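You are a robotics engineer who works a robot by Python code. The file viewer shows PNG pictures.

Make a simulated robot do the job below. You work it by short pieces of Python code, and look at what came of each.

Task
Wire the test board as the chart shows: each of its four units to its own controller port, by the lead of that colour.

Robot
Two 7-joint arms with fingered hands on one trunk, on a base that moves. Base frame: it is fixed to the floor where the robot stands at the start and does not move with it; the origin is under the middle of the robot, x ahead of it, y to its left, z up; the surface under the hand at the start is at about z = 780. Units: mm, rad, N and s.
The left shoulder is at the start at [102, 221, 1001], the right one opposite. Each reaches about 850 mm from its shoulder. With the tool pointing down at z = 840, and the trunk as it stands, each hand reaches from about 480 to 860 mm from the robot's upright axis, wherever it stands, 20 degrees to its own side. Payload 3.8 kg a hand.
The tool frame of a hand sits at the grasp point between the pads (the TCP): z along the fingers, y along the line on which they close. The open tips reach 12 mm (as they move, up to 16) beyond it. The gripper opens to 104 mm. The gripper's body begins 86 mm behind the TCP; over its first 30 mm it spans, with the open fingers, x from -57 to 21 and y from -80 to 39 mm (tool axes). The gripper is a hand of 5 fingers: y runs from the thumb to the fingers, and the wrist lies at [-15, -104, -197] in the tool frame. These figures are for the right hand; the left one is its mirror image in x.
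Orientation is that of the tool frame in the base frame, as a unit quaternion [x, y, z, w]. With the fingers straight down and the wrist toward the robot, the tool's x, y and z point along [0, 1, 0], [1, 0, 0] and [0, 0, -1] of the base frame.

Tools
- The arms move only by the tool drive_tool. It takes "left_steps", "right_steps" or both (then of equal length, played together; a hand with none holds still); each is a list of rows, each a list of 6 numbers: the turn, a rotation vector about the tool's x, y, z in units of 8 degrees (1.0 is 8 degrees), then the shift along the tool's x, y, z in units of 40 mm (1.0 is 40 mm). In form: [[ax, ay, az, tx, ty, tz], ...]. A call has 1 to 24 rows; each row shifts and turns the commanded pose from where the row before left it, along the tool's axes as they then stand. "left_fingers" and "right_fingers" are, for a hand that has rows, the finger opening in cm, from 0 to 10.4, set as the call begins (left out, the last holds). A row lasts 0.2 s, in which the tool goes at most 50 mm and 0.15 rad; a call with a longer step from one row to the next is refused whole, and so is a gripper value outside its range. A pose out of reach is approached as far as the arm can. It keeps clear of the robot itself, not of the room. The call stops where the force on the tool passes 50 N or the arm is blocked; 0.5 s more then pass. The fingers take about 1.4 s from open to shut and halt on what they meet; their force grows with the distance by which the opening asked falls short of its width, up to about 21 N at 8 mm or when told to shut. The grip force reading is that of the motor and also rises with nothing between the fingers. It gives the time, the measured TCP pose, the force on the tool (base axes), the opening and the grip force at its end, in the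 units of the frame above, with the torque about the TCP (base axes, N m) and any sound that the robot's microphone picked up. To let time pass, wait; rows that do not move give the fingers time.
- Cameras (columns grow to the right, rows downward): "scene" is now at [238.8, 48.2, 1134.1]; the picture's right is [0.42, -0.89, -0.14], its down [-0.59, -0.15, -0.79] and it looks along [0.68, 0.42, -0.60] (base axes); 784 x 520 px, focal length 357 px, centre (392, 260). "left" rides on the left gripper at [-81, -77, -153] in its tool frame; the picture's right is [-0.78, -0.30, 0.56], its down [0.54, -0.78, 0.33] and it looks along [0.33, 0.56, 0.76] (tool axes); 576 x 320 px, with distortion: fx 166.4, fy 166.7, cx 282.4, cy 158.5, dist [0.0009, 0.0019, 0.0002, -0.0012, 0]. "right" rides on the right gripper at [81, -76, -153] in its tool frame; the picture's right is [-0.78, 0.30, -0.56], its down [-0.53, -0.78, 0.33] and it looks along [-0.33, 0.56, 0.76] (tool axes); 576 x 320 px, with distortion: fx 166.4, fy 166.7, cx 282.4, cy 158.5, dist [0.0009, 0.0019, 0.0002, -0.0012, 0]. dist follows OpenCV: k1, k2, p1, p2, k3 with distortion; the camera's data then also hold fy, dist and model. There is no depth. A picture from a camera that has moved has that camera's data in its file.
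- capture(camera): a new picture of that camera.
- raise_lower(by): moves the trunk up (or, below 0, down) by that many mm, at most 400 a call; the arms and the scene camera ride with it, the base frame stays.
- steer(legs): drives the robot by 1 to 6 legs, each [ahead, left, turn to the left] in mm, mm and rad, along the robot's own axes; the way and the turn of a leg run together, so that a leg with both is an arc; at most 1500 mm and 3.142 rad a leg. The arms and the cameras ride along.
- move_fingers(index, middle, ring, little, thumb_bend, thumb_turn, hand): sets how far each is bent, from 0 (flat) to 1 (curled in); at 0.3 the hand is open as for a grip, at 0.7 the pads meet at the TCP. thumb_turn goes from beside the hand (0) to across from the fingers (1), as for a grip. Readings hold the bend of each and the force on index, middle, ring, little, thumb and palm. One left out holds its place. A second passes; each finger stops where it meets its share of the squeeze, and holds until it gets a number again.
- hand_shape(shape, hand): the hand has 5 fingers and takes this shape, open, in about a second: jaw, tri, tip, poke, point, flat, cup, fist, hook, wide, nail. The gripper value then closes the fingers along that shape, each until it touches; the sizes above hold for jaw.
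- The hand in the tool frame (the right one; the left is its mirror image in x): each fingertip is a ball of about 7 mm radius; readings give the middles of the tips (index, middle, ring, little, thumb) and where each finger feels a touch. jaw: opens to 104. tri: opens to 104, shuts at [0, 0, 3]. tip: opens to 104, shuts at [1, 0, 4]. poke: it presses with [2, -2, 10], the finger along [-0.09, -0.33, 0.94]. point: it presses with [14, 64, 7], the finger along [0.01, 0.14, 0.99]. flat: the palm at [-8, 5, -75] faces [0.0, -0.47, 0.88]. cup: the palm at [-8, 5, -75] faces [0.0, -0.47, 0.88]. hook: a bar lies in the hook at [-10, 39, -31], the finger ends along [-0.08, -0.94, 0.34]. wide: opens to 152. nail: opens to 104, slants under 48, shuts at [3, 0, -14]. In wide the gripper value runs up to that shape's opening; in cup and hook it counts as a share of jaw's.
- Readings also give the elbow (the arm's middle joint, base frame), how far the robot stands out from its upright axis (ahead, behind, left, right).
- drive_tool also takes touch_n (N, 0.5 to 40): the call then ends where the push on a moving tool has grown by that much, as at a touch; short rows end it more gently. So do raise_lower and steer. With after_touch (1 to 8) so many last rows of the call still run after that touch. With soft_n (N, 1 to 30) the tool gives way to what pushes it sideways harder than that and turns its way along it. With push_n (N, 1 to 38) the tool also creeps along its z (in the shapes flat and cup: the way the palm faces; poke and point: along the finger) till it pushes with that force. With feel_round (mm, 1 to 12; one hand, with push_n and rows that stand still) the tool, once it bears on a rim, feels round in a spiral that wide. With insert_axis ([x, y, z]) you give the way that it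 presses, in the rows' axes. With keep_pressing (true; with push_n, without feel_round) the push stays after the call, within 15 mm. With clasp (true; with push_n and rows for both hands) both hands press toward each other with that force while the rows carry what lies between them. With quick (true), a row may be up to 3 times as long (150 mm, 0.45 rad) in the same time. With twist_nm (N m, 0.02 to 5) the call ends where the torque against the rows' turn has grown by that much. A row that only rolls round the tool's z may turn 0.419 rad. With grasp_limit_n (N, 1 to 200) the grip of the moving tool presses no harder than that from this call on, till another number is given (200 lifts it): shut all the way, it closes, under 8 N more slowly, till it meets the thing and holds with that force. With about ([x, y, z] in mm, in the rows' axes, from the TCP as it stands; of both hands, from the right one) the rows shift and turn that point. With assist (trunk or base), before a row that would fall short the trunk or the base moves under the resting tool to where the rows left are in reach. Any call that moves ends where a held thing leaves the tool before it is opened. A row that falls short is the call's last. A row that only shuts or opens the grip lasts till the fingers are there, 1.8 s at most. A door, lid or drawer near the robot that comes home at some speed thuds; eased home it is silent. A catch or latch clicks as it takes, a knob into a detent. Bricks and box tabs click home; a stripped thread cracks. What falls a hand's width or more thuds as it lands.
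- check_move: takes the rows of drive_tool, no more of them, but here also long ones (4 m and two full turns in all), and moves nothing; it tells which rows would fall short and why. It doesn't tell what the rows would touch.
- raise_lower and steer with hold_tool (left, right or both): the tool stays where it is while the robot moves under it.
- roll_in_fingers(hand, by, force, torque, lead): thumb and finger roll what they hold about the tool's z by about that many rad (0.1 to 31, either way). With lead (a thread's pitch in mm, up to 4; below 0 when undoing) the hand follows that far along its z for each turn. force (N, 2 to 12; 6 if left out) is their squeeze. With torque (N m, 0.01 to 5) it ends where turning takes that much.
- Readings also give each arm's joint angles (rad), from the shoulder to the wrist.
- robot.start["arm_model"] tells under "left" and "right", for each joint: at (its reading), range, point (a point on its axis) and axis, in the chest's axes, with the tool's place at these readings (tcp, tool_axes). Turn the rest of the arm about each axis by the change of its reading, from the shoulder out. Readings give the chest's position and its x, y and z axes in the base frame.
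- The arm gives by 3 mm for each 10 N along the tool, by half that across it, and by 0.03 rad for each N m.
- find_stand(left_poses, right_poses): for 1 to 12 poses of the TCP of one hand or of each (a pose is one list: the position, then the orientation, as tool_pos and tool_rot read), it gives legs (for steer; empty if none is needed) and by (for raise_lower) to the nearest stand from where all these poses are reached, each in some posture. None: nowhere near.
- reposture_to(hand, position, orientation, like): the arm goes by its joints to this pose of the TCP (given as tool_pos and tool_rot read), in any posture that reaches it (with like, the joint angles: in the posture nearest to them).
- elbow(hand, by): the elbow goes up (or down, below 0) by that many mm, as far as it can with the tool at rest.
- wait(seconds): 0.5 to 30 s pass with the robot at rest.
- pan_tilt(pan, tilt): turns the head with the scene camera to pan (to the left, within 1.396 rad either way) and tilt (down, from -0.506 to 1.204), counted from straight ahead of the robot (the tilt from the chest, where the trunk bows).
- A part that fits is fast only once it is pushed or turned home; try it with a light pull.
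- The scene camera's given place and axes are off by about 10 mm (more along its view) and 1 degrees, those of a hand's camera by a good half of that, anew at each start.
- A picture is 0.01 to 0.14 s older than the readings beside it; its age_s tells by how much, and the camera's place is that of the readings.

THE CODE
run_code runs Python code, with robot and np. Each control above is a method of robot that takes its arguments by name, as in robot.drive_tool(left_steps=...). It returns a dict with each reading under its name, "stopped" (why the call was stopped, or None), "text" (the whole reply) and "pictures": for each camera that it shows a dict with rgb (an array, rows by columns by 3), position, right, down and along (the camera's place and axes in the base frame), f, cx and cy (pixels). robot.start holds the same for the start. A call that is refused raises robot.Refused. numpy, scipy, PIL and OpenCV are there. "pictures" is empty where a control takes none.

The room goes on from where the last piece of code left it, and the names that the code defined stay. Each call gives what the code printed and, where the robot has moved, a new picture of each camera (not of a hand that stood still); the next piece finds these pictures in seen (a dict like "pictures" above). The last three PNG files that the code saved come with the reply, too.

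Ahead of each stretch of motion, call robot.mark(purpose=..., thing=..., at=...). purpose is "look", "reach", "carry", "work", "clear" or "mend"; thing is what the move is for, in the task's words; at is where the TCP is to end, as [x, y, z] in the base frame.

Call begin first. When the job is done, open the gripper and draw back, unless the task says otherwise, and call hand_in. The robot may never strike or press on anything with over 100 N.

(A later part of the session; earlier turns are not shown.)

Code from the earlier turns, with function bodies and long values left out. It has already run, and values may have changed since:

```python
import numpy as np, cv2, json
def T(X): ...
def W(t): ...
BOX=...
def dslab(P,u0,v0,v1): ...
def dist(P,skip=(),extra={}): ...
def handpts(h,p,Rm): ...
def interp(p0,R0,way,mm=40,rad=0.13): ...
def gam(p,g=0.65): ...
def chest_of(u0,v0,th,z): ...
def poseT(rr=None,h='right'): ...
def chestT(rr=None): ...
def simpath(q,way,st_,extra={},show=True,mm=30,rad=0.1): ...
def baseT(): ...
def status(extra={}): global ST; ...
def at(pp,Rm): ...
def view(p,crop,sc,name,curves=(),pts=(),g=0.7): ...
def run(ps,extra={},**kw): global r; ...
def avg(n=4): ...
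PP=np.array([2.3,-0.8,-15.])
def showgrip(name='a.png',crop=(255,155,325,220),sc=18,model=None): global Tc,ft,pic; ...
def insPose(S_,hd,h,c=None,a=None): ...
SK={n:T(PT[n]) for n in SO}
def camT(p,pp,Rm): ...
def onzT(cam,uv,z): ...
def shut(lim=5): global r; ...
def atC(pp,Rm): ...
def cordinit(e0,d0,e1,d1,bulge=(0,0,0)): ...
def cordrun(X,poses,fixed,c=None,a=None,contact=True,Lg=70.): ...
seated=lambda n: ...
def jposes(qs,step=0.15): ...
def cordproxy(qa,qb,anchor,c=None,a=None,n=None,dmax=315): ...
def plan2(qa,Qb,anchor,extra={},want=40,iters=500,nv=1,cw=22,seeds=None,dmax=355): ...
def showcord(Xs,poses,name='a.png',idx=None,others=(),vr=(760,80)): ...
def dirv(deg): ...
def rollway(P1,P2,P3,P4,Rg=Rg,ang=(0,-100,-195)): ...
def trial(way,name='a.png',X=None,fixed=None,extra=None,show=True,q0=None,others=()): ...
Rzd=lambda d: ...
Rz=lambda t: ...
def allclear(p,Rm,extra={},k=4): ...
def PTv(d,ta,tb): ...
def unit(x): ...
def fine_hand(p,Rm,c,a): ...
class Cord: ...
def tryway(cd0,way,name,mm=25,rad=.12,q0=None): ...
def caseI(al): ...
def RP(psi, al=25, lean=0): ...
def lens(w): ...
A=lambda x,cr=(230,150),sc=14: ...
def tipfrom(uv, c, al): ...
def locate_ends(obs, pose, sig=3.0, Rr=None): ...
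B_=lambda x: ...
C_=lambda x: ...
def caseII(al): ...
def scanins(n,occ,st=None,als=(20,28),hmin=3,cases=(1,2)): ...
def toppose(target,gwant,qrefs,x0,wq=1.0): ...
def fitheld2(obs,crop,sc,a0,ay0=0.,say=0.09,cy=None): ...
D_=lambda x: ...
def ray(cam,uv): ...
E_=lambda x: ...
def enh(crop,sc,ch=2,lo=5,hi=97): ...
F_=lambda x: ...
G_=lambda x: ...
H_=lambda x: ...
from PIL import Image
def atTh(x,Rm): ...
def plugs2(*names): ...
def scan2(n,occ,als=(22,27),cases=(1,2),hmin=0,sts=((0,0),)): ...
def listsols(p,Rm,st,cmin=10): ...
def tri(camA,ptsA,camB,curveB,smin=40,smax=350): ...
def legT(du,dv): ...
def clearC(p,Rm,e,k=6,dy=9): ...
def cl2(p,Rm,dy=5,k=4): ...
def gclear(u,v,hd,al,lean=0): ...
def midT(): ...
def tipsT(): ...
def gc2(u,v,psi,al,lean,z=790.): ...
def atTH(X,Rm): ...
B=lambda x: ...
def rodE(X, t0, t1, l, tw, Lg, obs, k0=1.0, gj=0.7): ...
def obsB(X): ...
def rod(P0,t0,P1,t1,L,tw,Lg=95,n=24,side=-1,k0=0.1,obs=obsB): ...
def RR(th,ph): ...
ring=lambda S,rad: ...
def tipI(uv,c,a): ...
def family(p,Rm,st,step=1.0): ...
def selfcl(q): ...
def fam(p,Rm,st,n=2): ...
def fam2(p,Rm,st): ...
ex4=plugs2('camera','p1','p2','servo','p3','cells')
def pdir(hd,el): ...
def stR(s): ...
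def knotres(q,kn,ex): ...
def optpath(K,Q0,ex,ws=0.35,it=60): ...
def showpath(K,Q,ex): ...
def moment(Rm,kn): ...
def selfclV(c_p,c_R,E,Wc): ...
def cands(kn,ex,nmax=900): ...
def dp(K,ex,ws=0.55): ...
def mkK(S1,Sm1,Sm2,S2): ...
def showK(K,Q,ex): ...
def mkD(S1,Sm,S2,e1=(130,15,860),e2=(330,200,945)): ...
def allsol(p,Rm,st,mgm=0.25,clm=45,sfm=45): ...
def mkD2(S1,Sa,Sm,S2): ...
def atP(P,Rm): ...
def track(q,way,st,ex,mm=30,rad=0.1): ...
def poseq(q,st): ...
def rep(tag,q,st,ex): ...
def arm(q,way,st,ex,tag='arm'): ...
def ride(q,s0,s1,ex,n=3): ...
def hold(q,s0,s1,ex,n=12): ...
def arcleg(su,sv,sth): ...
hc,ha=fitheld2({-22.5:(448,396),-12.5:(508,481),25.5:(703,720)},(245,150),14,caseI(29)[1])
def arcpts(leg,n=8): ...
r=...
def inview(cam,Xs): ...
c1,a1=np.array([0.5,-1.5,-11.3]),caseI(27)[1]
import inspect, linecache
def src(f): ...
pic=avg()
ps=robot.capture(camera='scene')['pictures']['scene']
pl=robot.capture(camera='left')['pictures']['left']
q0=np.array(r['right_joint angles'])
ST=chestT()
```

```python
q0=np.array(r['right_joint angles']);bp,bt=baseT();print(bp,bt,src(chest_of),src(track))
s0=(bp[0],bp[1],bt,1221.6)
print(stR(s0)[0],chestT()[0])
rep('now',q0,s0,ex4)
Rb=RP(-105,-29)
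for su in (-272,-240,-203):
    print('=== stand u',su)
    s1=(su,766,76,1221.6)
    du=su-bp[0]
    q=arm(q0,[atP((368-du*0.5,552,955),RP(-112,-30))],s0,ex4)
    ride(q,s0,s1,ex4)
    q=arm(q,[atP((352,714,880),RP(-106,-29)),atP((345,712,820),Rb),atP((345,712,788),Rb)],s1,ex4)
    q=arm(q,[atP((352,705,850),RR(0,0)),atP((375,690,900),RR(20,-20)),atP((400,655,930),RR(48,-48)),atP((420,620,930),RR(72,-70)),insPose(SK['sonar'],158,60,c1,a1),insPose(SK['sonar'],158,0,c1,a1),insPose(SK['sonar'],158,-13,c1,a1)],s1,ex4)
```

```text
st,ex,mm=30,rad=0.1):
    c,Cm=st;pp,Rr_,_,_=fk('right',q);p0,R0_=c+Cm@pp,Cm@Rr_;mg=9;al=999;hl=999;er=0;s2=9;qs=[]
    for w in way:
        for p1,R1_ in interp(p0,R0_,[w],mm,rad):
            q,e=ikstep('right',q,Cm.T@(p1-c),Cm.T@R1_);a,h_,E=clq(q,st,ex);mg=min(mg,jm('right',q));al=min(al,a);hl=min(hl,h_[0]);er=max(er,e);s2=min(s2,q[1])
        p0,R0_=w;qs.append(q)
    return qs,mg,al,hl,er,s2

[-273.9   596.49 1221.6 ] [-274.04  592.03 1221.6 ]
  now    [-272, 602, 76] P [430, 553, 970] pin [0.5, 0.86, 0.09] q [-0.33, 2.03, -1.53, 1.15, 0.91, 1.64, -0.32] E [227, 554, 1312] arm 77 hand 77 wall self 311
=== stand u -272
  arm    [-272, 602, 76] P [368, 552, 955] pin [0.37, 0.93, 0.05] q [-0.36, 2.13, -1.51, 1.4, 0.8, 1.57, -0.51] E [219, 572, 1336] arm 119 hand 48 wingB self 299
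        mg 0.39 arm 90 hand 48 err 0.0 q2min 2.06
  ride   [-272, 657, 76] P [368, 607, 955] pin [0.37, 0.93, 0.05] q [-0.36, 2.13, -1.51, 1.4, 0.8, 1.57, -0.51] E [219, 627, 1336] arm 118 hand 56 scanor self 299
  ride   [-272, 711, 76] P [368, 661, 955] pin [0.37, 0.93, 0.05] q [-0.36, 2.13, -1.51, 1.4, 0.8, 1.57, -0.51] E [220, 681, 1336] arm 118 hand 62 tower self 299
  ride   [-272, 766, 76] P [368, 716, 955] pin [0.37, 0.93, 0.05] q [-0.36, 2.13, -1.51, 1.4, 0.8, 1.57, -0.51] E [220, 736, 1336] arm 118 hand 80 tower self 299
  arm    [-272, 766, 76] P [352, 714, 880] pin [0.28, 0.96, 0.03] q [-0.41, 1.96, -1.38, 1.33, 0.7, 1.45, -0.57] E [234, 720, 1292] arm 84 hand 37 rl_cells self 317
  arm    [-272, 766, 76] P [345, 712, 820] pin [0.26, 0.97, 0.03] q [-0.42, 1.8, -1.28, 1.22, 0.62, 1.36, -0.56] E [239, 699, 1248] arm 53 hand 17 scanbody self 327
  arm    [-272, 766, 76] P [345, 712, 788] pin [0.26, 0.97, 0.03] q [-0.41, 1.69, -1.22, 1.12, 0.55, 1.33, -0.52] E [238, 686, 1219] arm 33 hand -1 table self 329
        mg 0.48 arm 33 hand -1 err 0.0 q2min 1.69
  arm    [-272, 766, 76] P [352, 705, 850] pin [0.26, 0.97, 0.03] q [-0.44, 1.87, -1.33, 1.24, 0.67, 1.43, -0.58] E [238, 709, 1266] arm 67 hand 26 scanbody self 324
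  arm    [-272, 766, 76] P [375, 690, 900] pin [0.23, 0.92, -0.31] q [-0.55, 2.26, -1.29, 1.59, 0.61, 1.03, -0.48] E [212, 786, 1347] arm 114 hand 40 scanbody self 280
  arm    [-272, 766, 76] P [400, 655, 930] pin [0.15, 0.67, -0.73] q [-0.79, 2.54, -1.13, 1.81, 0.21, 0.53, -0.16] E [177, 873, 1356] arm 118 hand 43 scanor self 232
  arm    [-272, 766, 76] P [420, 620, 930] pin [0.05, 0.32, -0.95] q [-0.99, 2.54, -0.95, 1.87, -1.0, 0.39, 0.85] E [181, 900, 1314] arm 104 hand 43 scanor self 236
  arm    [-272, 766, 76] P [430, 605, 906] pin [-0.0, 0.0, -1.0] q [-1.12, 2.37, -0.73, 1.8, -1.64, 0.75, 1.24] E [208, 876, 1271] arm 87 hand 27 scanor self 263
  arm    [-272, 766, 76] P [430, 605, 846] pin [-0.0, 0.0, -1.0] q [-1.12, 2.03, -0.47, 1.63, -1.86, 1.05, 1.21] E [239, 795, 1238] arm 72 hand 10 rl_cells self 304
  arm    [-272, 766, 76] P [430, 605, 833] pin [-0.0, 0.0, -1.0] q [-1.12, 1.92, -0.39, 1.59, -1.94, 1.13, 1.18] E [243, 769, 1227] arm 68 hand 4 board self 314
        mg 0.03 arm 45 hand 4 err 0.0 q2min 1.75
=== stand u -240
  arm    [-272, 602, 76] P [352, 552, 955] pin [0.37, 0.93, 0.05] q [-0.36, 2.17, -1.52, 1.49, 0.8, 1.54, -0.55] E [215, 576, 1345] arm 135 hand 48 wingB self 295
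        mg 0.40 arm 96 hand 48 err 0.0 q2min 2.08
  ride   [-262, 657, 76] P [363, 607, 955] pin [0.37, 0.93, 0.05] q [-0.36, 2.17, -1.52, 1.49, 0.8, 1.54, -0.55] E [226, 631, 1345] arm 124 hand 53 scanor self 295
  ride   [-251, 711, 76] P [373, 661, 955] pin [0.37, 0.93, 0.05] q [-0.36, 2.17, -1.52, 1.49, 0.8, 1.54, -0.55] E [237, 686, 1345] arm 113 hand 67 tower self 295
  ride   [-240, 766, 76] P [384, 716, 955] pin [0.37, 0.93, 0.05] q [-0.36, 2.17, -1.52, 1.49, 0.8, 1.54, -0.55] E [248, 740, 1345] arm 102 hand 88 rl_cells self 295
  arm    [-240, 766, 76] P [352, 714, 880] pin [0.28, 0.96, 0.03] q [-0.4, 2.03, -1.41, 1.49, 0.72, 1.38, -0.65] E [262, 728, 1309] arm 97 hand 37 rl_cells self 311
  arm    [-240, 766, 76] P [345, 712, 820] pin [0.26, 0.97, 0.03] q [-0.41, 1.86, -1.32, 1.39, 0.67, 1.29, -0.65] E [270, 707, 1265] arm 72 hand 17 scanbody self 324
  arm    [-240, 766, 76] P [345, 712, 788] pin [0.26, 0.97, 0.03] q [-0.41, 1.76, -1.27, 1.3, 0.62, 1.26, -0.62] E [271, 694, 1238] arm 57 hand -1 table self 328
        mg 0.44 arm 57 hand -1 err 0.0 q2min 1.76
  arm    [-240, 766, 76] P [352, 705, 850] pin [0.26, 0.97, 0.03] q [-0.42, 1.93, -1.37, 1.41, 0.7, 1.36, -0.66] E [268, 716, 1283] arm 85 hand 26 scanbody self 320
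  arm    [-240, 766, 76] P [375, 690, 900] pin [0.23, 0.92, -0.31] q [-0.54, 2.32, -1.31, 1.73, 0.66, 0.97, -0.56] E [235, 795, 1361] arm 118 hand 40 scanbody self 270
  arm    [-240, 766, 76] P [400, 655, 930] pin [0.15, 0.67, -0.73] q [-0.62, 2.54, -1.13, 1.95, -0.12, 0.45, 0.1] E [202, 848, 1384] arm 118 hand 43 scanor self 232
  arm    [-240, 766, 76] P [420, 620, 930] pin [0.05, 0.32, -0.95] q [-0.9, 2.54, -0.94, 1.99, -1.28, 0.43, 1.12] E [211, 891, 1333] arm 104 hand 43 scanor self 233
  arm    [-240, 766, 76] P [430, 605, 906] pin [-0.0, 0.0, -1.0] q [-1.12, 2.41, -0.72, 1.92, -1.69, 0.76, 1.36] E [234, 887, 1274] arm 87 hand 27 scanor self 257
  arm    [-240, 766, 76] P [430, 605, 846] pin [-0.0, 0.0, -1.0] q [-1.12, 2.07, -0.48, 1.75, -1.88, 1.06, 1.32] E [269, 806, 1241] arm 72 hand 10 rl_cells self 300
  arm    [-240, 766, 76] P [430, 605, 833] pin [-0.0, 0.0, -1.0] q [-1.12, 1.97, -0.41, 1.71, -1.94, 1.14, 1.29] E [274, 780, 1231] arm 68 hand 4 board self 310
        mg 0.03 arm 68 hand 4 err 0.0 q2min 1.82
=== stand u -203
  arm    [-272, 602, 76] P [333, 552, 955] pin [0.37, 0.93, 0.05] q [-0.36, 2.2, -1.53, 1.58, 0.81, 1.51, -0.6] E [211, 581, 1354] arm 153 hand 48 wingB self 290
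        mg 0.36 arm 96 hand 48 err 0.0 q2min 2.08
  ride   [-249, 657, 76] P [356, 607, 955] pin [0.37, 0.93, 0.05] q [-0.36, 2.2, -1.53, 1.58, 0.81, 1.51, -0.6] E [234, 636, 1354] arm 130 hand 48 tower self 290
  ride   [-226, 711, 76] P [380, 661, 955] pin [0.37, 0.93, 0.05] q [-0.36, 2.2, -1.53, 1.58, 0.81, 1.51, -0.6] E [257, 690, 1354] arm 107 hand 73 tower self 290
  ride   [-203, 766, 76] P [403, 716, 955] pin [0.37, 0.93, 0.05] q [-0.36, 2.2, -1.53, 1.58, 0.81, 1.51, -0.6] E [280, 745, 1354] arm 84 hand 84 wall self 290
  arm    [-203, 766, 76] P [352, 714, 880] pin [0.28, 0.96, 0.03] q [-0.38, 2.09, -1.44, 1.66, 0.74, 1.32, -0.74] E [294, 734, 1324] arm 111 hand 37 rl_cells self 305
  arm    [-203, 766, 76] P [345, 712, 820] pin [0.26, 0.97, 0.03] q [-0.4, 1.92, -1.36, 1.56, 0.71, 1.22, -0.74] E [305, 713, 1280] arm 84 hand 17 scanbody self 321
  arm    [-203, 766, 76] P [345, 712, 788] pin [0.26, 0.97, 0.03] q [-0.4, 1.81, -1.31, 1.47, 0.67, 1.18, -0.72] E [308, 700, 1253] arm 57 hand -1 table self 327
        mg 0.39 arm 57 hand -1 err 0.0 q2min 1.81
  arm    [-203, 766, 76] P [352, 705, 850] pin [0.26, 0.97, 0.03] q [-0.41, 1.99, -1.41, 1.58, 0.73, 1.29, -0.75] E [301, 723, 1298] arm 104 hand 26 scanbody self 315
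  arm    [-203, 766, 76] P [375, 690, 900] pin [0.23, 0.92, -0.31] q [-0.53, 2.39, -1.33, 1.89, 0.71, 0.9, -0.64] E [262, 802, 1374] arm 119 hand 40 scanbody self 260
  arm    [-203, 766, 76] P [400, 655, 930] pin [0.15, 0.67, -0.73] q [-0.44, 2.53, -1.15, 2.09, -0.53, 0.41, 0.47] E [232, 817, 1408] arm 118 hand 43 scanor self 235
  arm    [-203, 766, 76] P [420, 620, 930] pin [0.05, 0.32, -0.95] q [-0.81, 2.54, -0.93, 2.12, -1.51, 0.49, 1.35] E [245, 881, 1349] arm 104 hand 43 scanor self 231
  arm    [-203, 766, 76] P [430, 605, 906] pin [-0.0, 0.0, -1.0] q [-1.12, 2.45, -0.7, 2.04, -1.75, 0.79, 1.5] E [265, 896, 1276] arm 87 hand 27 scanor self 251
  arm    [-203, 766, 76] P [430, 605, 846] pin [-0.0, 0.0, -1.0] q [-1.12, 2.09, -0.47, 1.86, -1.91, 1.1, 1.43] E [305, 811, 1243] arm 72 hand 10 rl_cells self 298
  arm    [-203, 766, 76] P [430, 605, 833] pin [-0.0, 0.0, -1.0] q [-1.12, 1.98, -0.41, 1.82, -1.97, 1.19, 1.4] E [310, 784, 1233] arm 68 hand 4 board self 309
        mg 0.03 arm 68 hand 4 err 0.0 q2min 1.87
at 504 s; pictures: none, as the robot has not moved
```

```python
robot.mark(purpose='carry',thing='yellow lead',at=[float(x) for x in W(np.array([400,716,955.]))])
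p0,R0_=poseT()
run(interp(p0,R0_,[atP((345,556,958),RP(-110,-30))],22,0.1),ex4)
pic=avg();Image.fromarray(cv2.resize(gam(pic,0.7),None,fx=2.5,fy=2.5,interpolation=cv2.INTER_CUBIC)).save('a.png')
print(arcleg(-215,766,76))
```

```text
stop: None t 504.9 tcpT [344.07 562.57 948.  ] z-axis [0.18, 0.47, -0.86] F [0.1  0.49 0.  ] w 6.1 grip 3.0 [2.8, 0.0, 0.1, 0.1, 2.8, 0.1]
   q [-0.337, 2.196, -1.504, 1.524, 0.771, 1.515, -0.562] elbow [ 211.19  571.26 1353.1 ] armcl 139 hand 51 ('wingB', 0) chest [-274.06  590.4  1221.9 ]
   ['stops so far: 1']
   pinch [341.46 553.39 959.82] err [-1.6   0.34 -0.46] rot 0.008
[172.92535491255052, -16.118333278455303, 0.00023539072739571555]
at 505 s; pictures: scene, right, a.png
```

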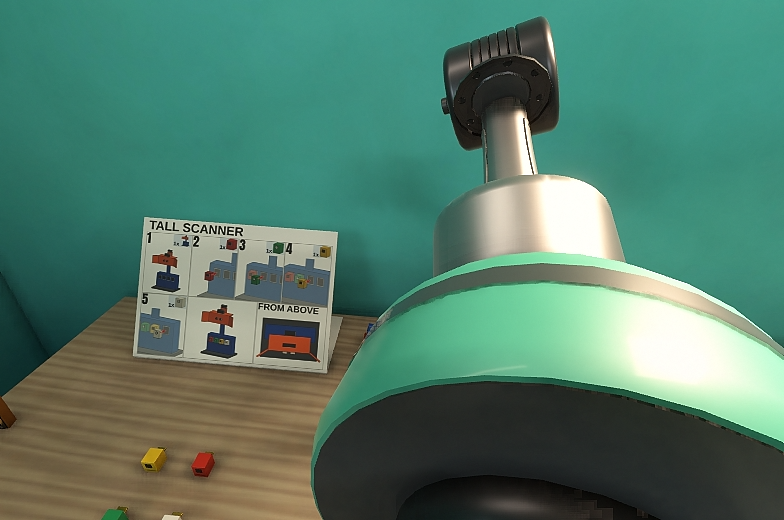

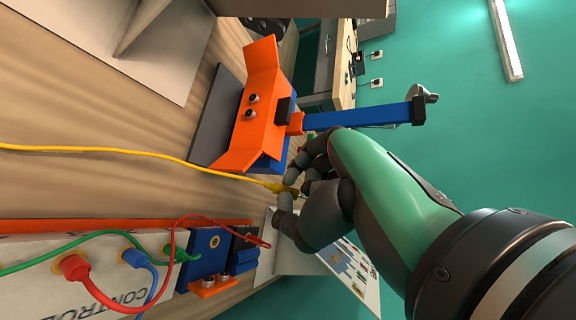

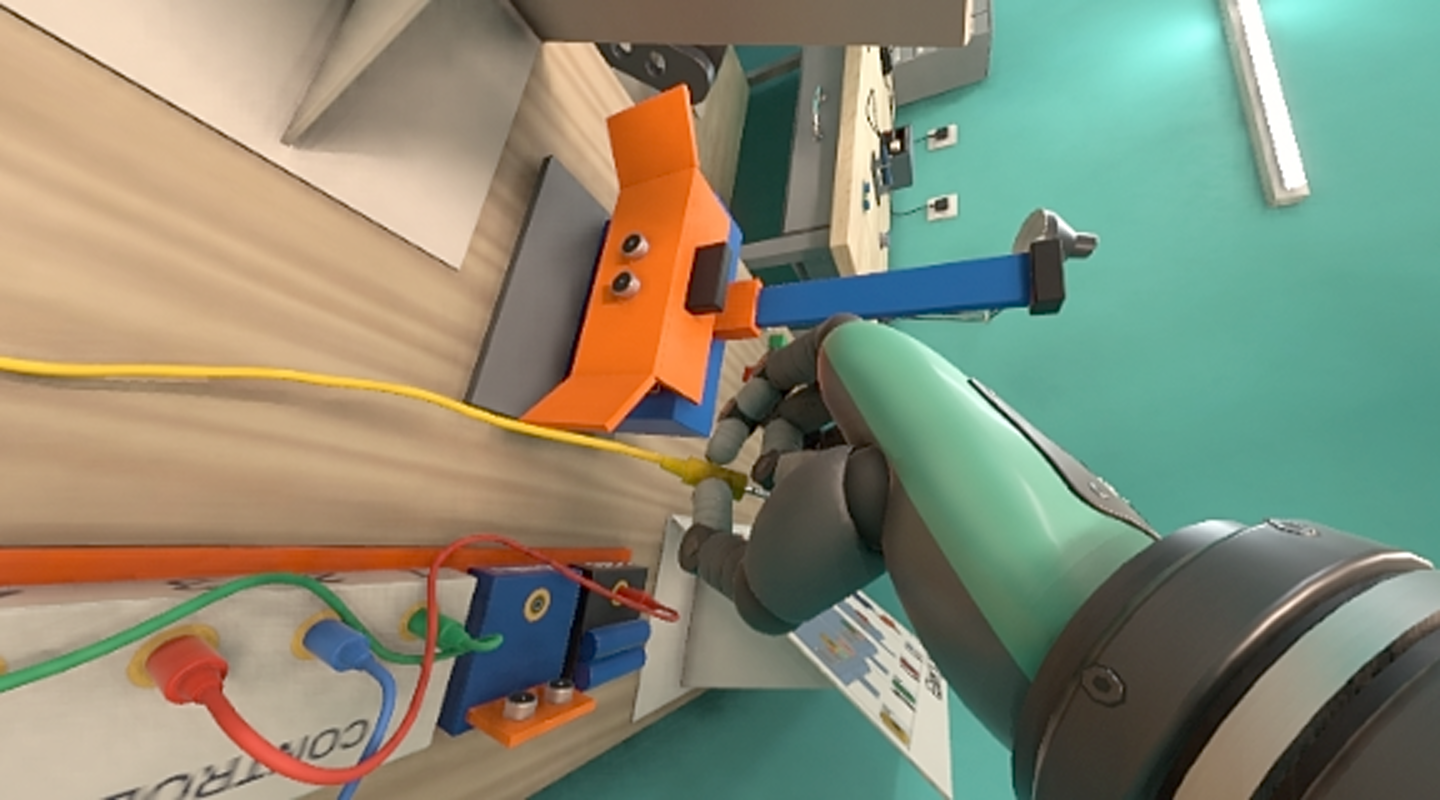

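```python
r=robot.steer(legs=[arcleg(-215,766,76)]);status(ex4);print(baseT())
pic=avg();Image.fromarray(cv2.resize(gam(pic,0.7),None,fx=2.5,fy=2.5,interpolation=cv2.INTER_CUBIC)).save('a.png')
```

```text
stop: None t 506.9 tcpT [403.18 723.76 948.4 ] z-axis [0.17, 0.47, -0.87] F [ 0.23  0.16 -0.5 ] w 6.1 grip 3.0 [2.6, 0.0, 0.1, 0.0, 2.6, 0.0]
   q [-0.337, 2.192, -1.504, 1.518, 0.77, 1.517, -0.559] elbow [ 269.67  736.03 1354.  ] armcl 82 hand 82 ('wall', 20) chest [-217.88  753.28 1221.8 ]
   ['stops so far: 1']
(array([-213.99,  762.81]), np.float64(75.92921732527063))
at 507 s; pictures: scene, right, left, a.png
```

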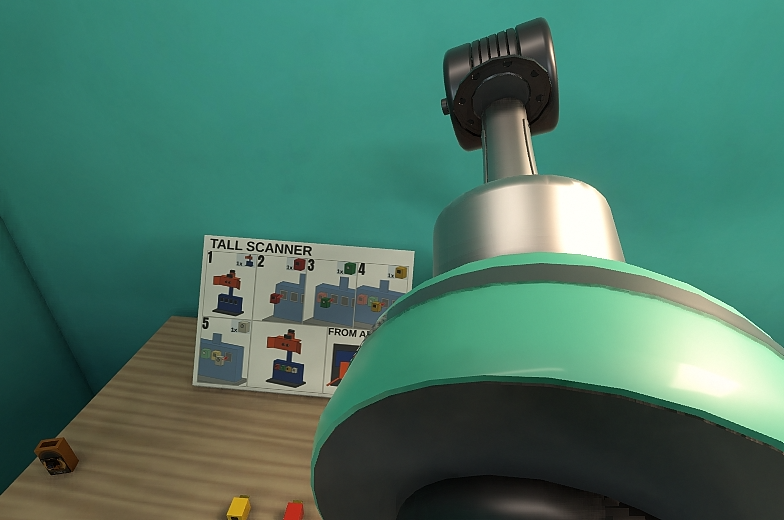

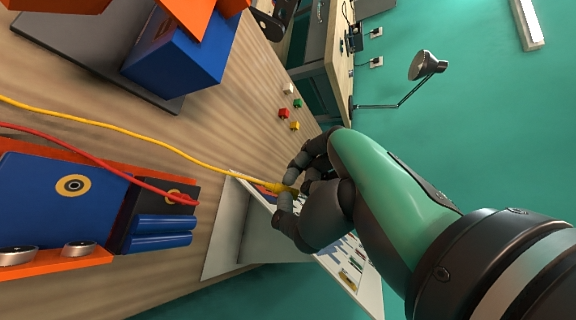

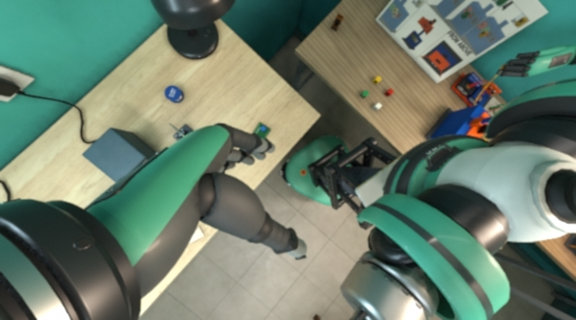

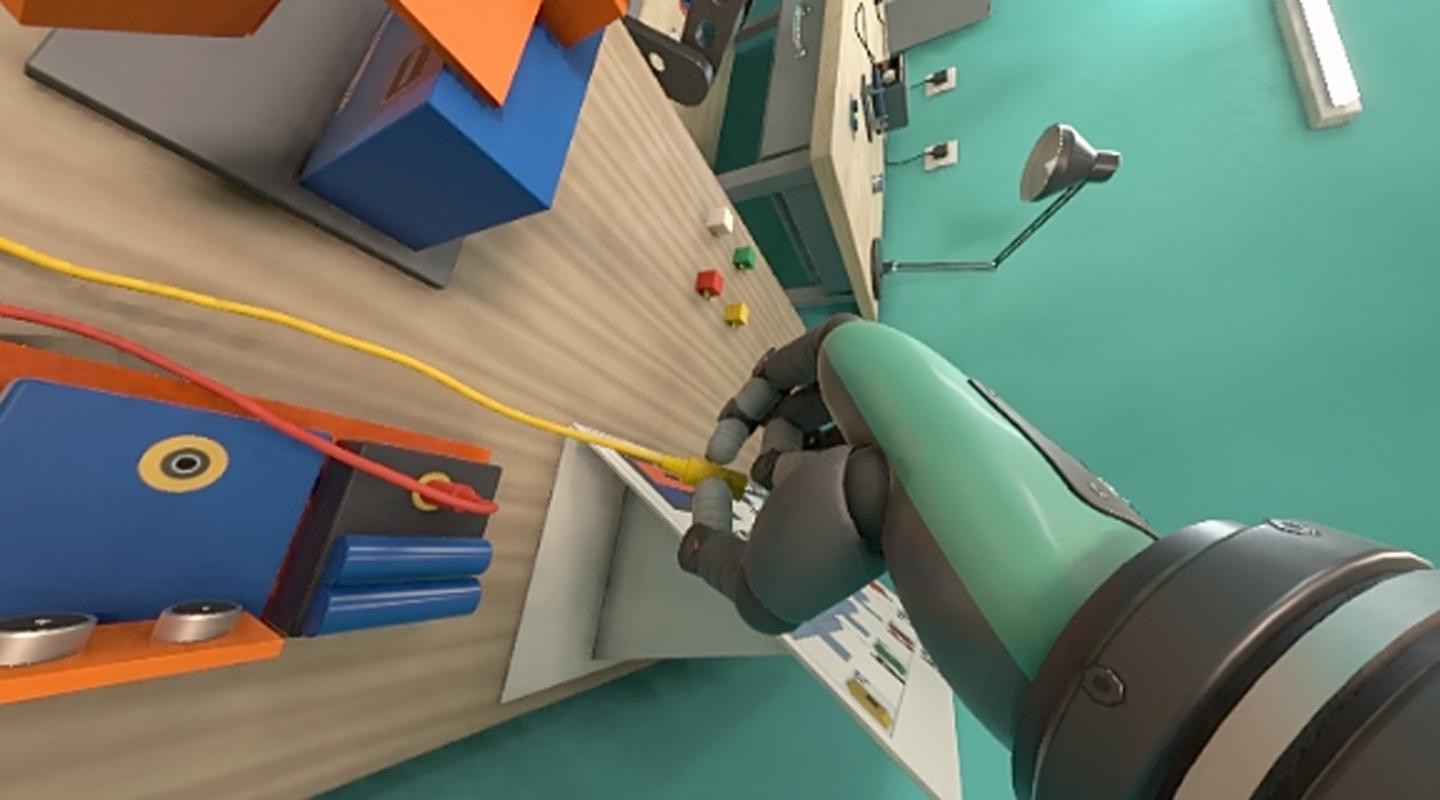

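```python
p0,R0_=poseT();cam=camT(pic,p0,R0_)
view(cam,(30,150,230,230),7,'a.png',[ring(SK['sonar'],9.5),ring(SK['cells'],9.5)],[SK['sonar'],SK['cells']])
q0=np.array(r['right_joint angles'])
way=[atP((360,716,900),RP(-107,-29)),atP((345,714,840),Rb),atP((345,712,815),Rb),atP((345,712,788),Rb)]
simpath(q0,way,ST,ex4)
for w in way: print(allclear(*w,ex4,5))
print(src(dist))
```

```text
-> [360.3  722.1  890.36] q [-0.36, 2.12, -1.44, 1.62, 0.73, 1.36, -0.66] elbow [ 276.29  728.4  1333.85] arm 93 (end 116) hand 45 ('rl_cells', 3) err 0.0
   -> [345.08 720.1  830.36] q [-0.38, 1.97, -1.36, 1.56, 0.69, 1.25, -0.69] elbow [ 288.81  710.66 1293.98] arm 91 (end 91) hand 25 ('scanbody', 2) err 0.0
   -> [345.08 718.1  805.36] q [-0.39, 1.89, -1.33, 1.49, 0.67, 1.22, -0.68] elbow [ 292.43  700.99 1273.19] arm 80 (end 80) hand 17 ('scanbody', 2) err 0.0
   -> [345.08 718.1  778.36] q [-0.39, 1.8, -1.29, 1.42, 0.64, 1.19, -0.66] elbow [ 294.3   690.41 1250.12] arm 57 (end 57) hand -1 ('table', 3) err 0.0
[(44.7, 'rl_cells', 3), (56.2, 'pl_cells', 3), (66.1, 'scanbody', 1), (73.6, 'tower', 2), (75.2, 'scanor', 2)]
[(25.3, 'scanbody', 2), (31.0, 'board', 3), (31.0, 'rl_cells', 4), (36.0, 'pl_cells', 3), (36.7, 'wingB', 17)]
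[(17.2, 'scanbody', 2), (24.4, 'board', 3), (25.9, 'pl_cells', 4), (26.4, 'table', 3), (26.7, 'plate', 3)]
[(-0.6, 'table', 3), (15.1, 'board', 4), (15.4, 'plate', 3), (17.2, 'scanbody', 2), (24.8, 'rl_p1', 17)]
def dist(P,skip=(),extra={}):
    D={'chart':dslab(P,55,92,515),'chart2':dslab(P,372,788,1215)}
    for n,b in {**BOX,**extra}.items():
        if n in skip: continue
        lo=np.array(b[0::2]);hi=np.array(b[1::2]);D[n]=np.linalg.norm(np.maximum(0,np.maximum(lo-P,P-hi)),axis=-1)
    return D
at 507 s; pictures: a.png
```

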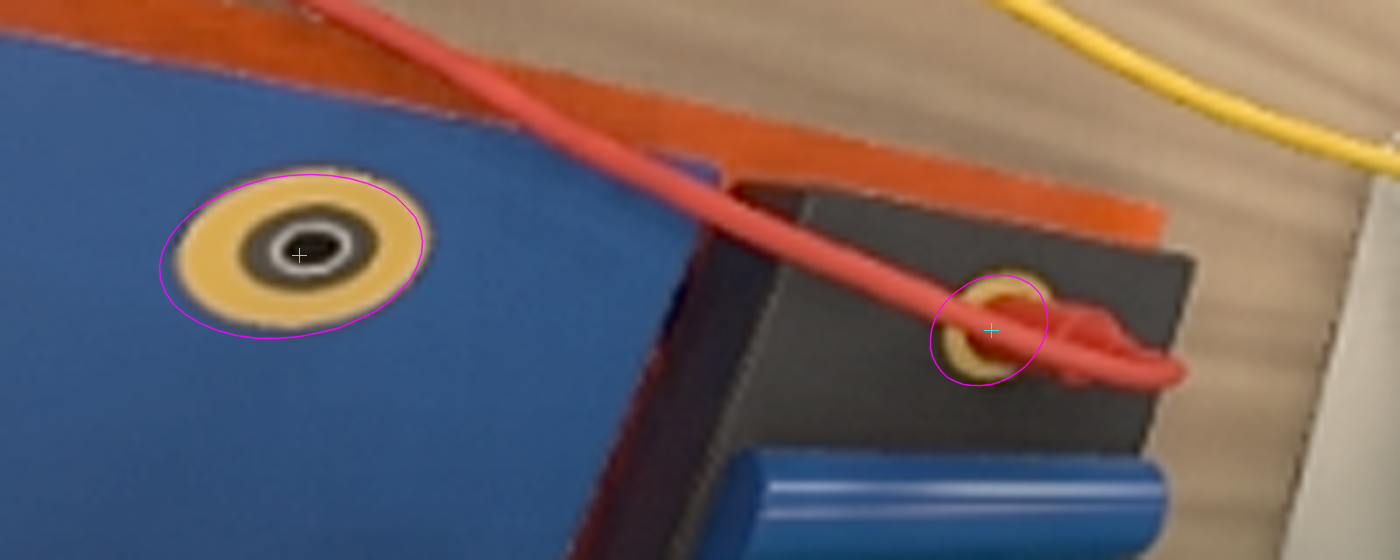

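```python
robot.mark(purpose='mend',thing='yellow plug, level it on the table',at=[float(x) for x in W(np.array([345,718,779.]))])
p0,R0_=poseT()
way=[atP((360,714,900),RP(-107,-29)),atP((346,707,845),Rb),atP((344,704,812),Rb)]
run(interp(p0,R0_,way,22,0.1),ex4)
showgrip('a.png',(230,140,340,230),12,model=(hc,ha))
```

```text
stop: stopped in row 9 (right hand): the held thing left the tool; the commanded pose is now the measured one t 509.1 tcpT [344.89 714.19 818.8 ] z-axis [0.13, 0.47, -0.87] F [ 0.04 -0.31  0.4 ] w 0.0 grip 3.6 [0.0, 0.0, 0.1, 0.0, 0.1, 0.0]
   q [-0.339, 1.92, -1.395, 1.524, 0.674, 1.239, -0.7] elbow [ 291.7   704.66 1285.4 ] armcl 86 hand 14 ('scanbody', 2) chest [-216.82  756.13 1222.2 ]
   ['stops so far: 1', 'stopped in row 9 (right hand): the held thing left the tool; the commanded pose is now the measured one']
   pinch [343.22 704.99 830.78] err [ 0.81  4.09 16.44] rot 0.004
tips [  4.2   5.4 -13.4] [  2.8  -6.7 -15. ] dist 12.3 {}
at 509 s; pictures: scene, right, a.png
```

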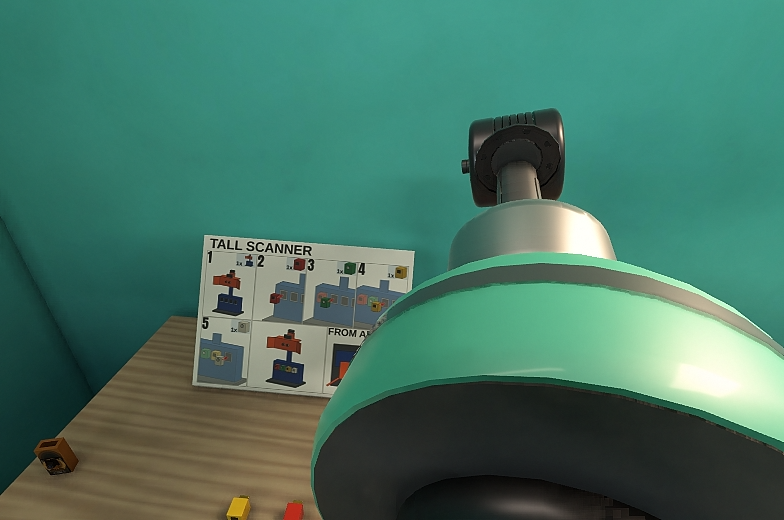

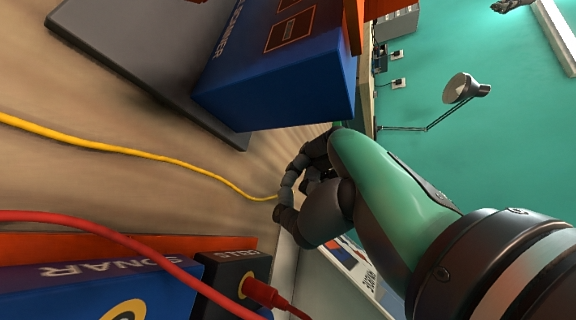

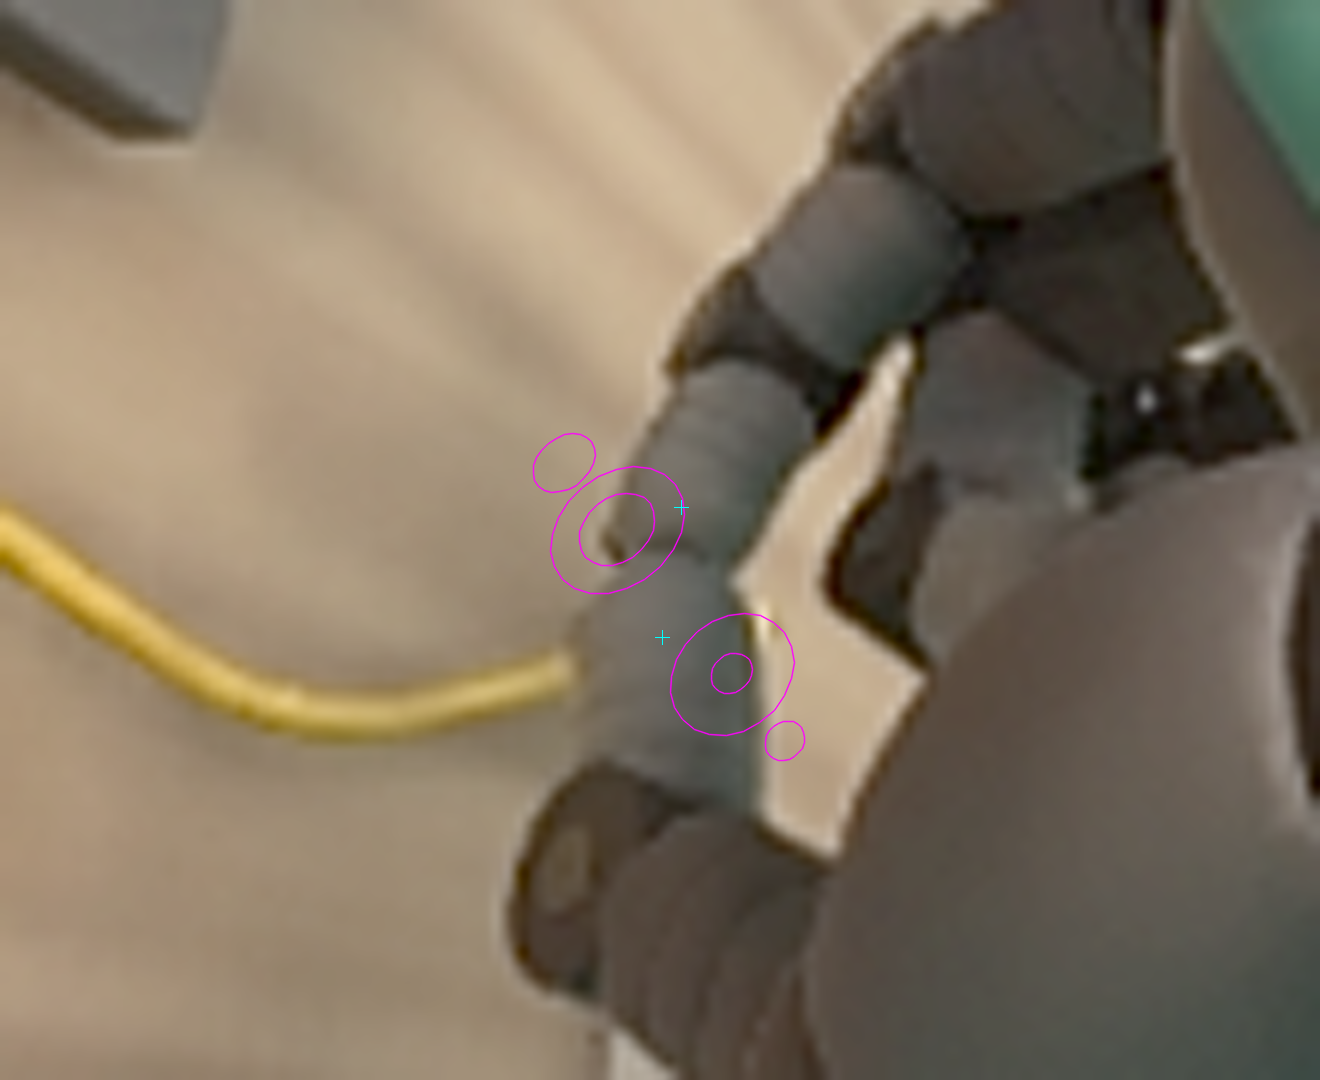

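```python
p0,R0_=poseT();cam=camT(pic,p0,R0_)
for xy in [(0,530),(130,625),(240,700),(360,722),(470,700),(570,672),(765,620)]:
    print(xy,onzT(cam,A(xy,(230,140),12),785),onzT(cam,A(xy,(230,140),12),788))
print(cam['position'])
pl=robot.capture(camera='left')['pictures']['left']
pls=[robot.capture(camera='left')['pictures']['left'] for _ in range(4)];pl=dict(pls[0]);pl['rgb']=np.mean([p['rgb'].astype(float) for p in pls],0).round().astype(np.uint8)
Image.fromarray(cv2.resize(gam(pl,0.7)[40:150,420:540],None,fx=10,fy=10,interpolation=cv2.INTER_CUBIC)).save('b.png')
print(r['text'])
```

```text
(0, 530) [351.56 672.76 785.  ] [352.14 670.02 788.  ]
(130, 625) [355.07 690.31 785.  ] [355.57 687.15 788.  ]
(240, 700) [358.03 707.25 785.  ] [358.46 703.68 788.  ]
(360, 722) [356.21 726.32 785.  ] [356.68 722.3  788.  ]
(470, 700) [349.99 745.04 785.  ] [350.61 740.58 788.  ]
(570, 672) [342.48 764.64 785.  ] [343.28 759.71 788.  ]
(765, 620) [323.92 814.11 785.  ] [325.16 808.   788.  ]
[376.14 557.63 910.95]
time_s: 509.1
left_tool_pos: [-259.3, 986.6, 1310.5]
left_tool_rot: [0.074, 0.92, -0.326, 0.204]
left_ft_force: [-0.2, 0.3, 0.3]
left_torque: [-0.03, 0.01, 0.03]
left_gripper_width: 103.7
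left_finger_force: 0.0
left_shape: jaw
left_bend: [0.3, 0.3, 0.3, 0.3, 0.3, 0.97]
left_finger forces: [0.0, 0.0, 0.0, 0.0, 0.0, 0.0]
left_fingertips: [[-5.2, 57.9, 3.3], [11.0, 59.3, 3.2], [28.2, 60.2, 0.2], [43.4, 57.2, -18.8], [0.4, -58.9, 3.1]]
left_joint angles: [0.271, 1.878, 0.41, 1.682, 2.464, -1.965, 0.522]
left_elbow: [-425.4, 761.9, 1324.0]
right_tool_pos: [625.9, 754.0, 818.8]
right_tool_rot: [-0.66, 0.708, 0.171, 0.185]
right_ft_force: [0.1, -0.3, 0.4]
right_torque: [0.0, -0.02, -0.03]
right_gripper_width: 0.0
right_finger_force: 3.6
right_shape: nail
right_bend: [0.76, 0.93, 0.95, 0.96, 0.51, 1.0]
right_finger forces: [0.0, 0.0, 0.1, 0.0, 0.1, 0.0]
right_fingertips: [[4.2, 5.4, -13.4], [-8.6, -3.5, -47.3], [-24.6, -7.5, -55.4], [-35.9, -8.3, -61.5], [2.8, -6.7, -15.0]]
right_joint angles: [-0.339, 1.92, -1.395, 1.524, 0.674, 1.239, -0.7]
right_elbow: [575.5, 734.5, 1285.4]
right joints allow a turn about the tool's z of: [3.665, -4.538]
trunk travel left (down, up): [-293.0, 163.0]
robot x, y, heading: [68.0, 695.1, 1.517]
stands out: [359.0, 378.0, 564.0, 720.0]
chest position: [66.5, 688.1, 1222.2]
chest axes: [[0.0548, 0.9959, -0.0716], [-0.9985, 0.0549, -0.0006], [0.0034, 0.0715, 0.9974]]
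head pan, tilt: [-1.25, 0.501]
stops so far: 1
stopped in row 9 (right hand): the held thing left the tool; the commanded pose is now the measured one
at 509 s; pictures: b.png
```

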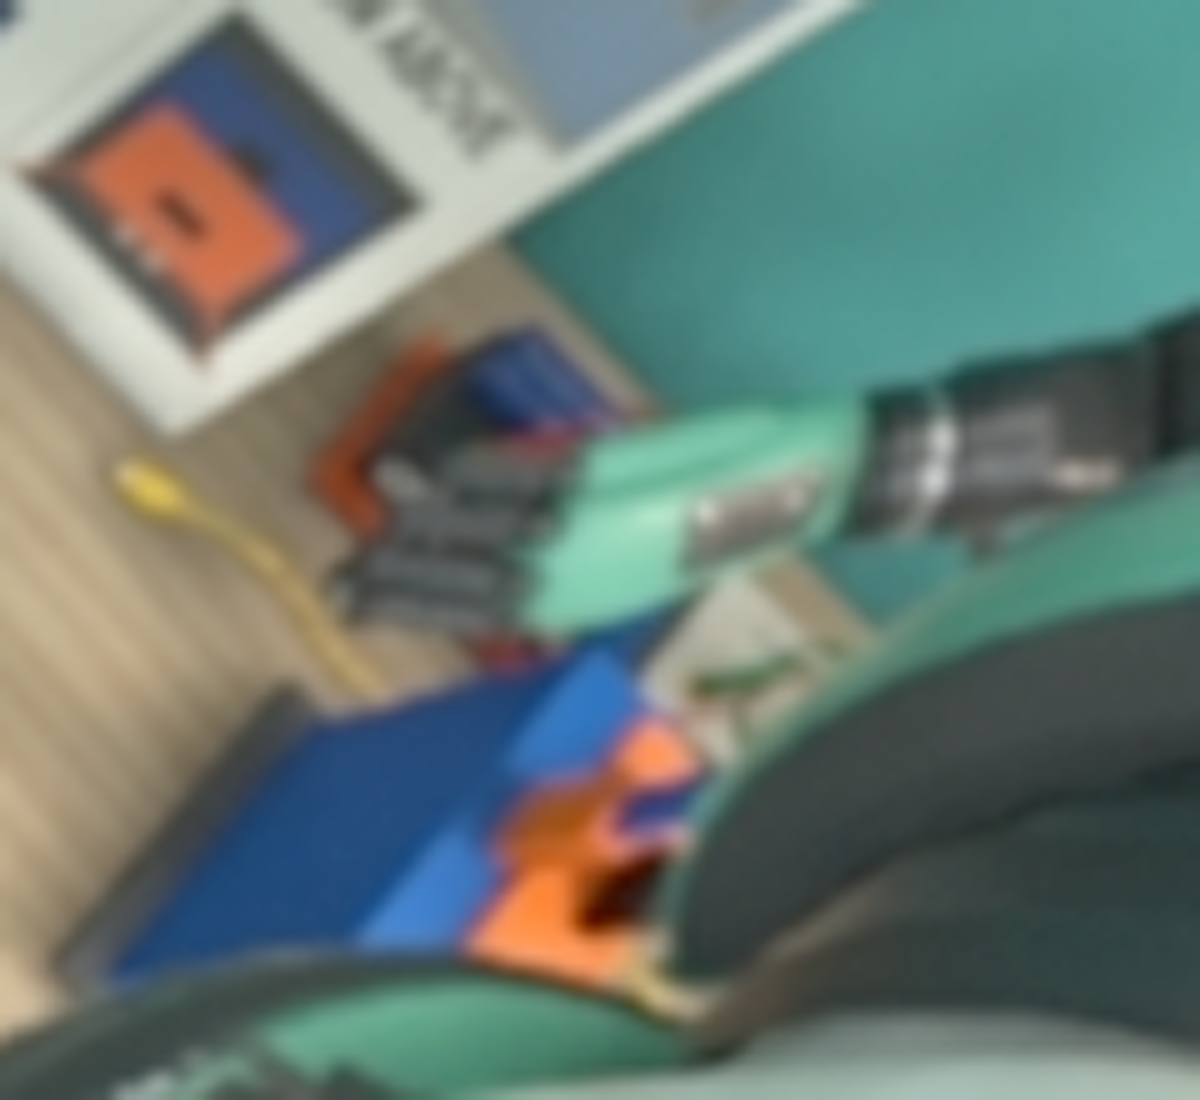

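```python
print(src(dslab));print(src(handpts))
def onzW(p,uv,z):
    o,d=ray(p,*uv);return T(o+d*(z-o[2])/d[2])
for nm,xy,z in [('corner',(175,435),782),('barrel',(152,488),788),('front',(122,472),788),('rear',(185,508),788),('cord',(275,560),784),('cord',(380,695),784),('scanbase',(295,690),790),('plate',(315,478),792)]:
    print(nm,onzW(pl,A(xy,(420,40),10)-0.45,z))
Image.fromarray(cv2.resize(gam(pic,0.6)[150:320,200:400],None,fx=6,fy=6,interpolation=cv2.INTER_CUBIC)).save('a.png')
for psi in (-75,-90,-100,-110):
    w=atP((335,781,788.5),RP(psi,-29));print(psi,allclear(*w,ex4,5))
    P,rad=handpts('right',*w);print('    ',P[3].round(0),rad[3],P[4].round(0),rad[4])
```

```text
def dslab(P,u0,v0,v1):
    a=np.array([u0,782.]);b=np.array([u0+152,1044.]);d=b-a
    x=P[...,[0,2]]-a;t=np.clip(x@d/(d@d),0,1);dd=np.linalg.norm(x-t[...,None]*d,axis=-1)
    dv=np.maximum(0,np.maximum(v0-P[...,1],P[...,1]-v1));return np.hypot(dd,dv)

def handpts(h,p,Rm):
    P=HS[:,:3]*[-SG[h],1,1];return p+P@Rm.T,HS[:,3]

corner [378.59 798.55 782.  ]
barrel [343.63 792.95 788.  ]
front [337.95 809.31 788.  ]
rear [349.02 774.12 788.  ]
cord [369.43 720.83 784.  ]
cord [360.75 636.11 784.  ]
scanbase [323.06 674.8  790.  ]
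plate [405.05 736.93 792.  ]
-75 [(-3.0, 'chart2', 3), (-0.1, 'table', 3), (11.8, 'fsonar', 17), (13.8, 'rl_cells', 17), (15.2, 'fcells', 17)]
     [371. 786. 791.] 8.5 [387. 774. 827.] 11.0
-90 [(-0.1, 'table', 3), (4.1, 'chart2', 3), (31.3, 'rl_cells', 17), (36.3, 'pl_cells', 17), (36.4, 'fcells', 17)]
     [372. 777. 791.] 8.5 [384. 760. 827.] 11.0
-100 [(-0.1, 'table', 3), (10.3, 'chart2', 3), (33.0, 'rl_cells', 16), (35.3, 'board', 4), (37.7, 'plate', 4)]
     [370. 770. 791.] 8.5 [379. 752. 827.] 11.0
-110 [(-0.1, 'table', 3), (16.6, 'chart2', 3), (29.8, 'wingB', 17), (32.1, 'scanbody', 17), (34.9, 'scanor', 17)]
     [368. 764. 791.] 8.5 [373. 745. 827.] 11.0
at 509 s; pictures: a.png
```

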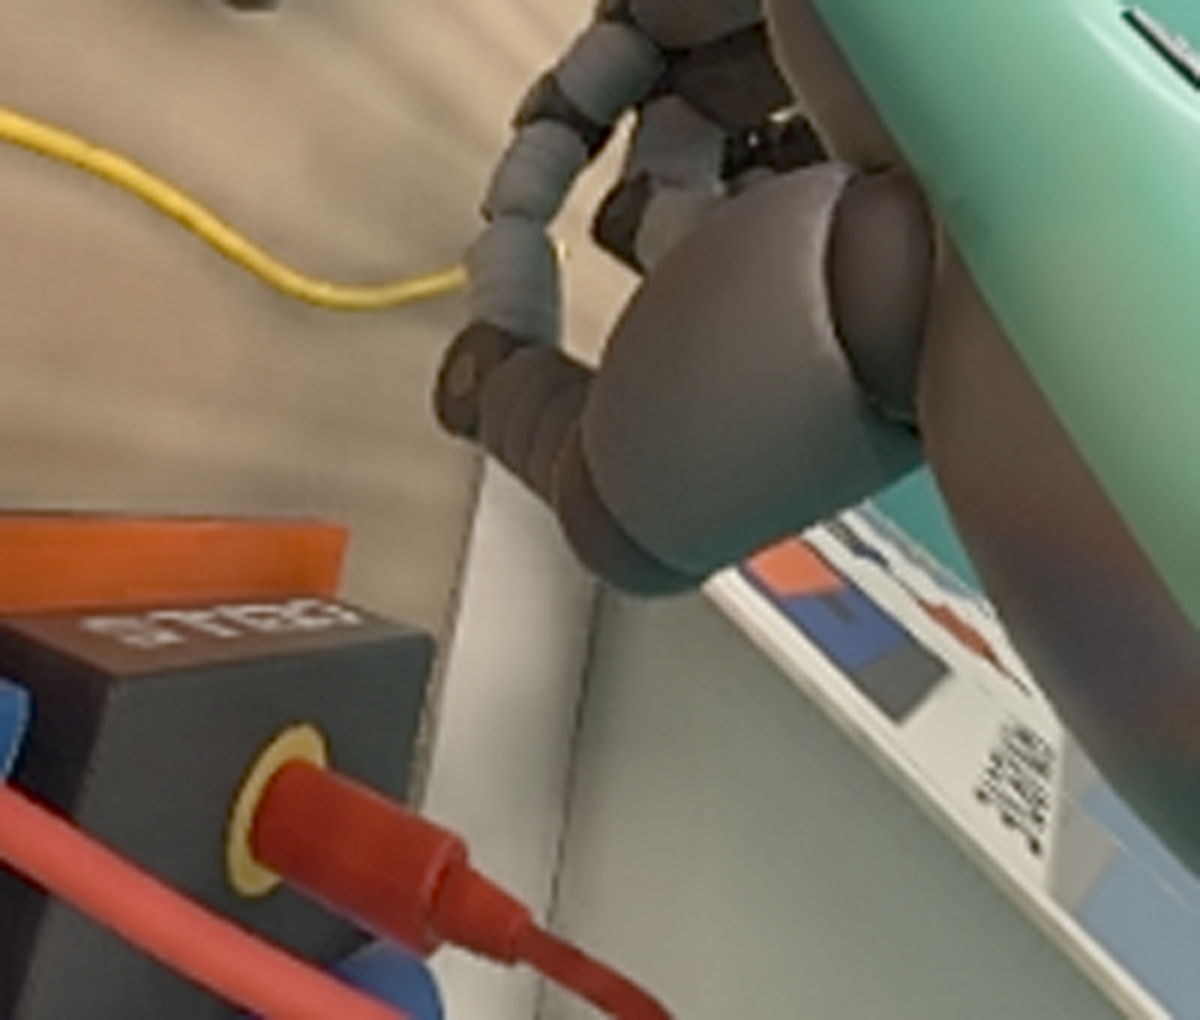

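```python
robot.mark(purpose='mend',thing='yellow plug, pick it up again',at=[float(x) for x in W(np.array([336,790,779.]))])
p0,R0_=poseT();q0=np.array(r['right_joint angles'])
way=[at((334,772,822),RP(-97,-28))]
simpath(q0,way,ST,ex4)
run(interp(p0,R0_,way,14,0.1),ex4,right_fingers=2.4,grasp_limit_n=200)
pic=avg();p0,R0_=poseT();cam=camT(pic,p0,R0_)
view(cam,(220,150,320,240),12,'a.png',[],[np.array([367,794,782.]),np.array([335,787,788.])],g=0.6)
```

```text
-> [334.31 781.1  809.84] q [-0.36, 1.95, -1.16, 1.57, 0.49, 1.11, -0.55] elbow [ 291.29  715.28 1289.45] arm 65 (end 65) hand 22 ('chart2', 3) err 0.0
stop: None t 510.6 tcpT [334.51 781.4  808.9 ] z-axis [0.06, 0.46, -0.88] F [ 0.33  0.14 -0.2 ] w 24.8 grip 0.0 [0.0, 0.1, 0.1, 0.0, 0.0, 0.0]
   q [-0.347, 1.948, -1.164, 1.571, 0.482, 1.1, -0.546] elbow [ 290.73  712.28 1288.9 ] armcl 66 hand 23 ('chart2', 3) chest [-217.58  755.87 1221.  ]
   ['stops so far: 1']
   pinch [334.11 772.34 821.1 ] err [ 0.2   0.3  -0.94] rot 0.007
at 511 s; pictures: scene, right, a.png
```

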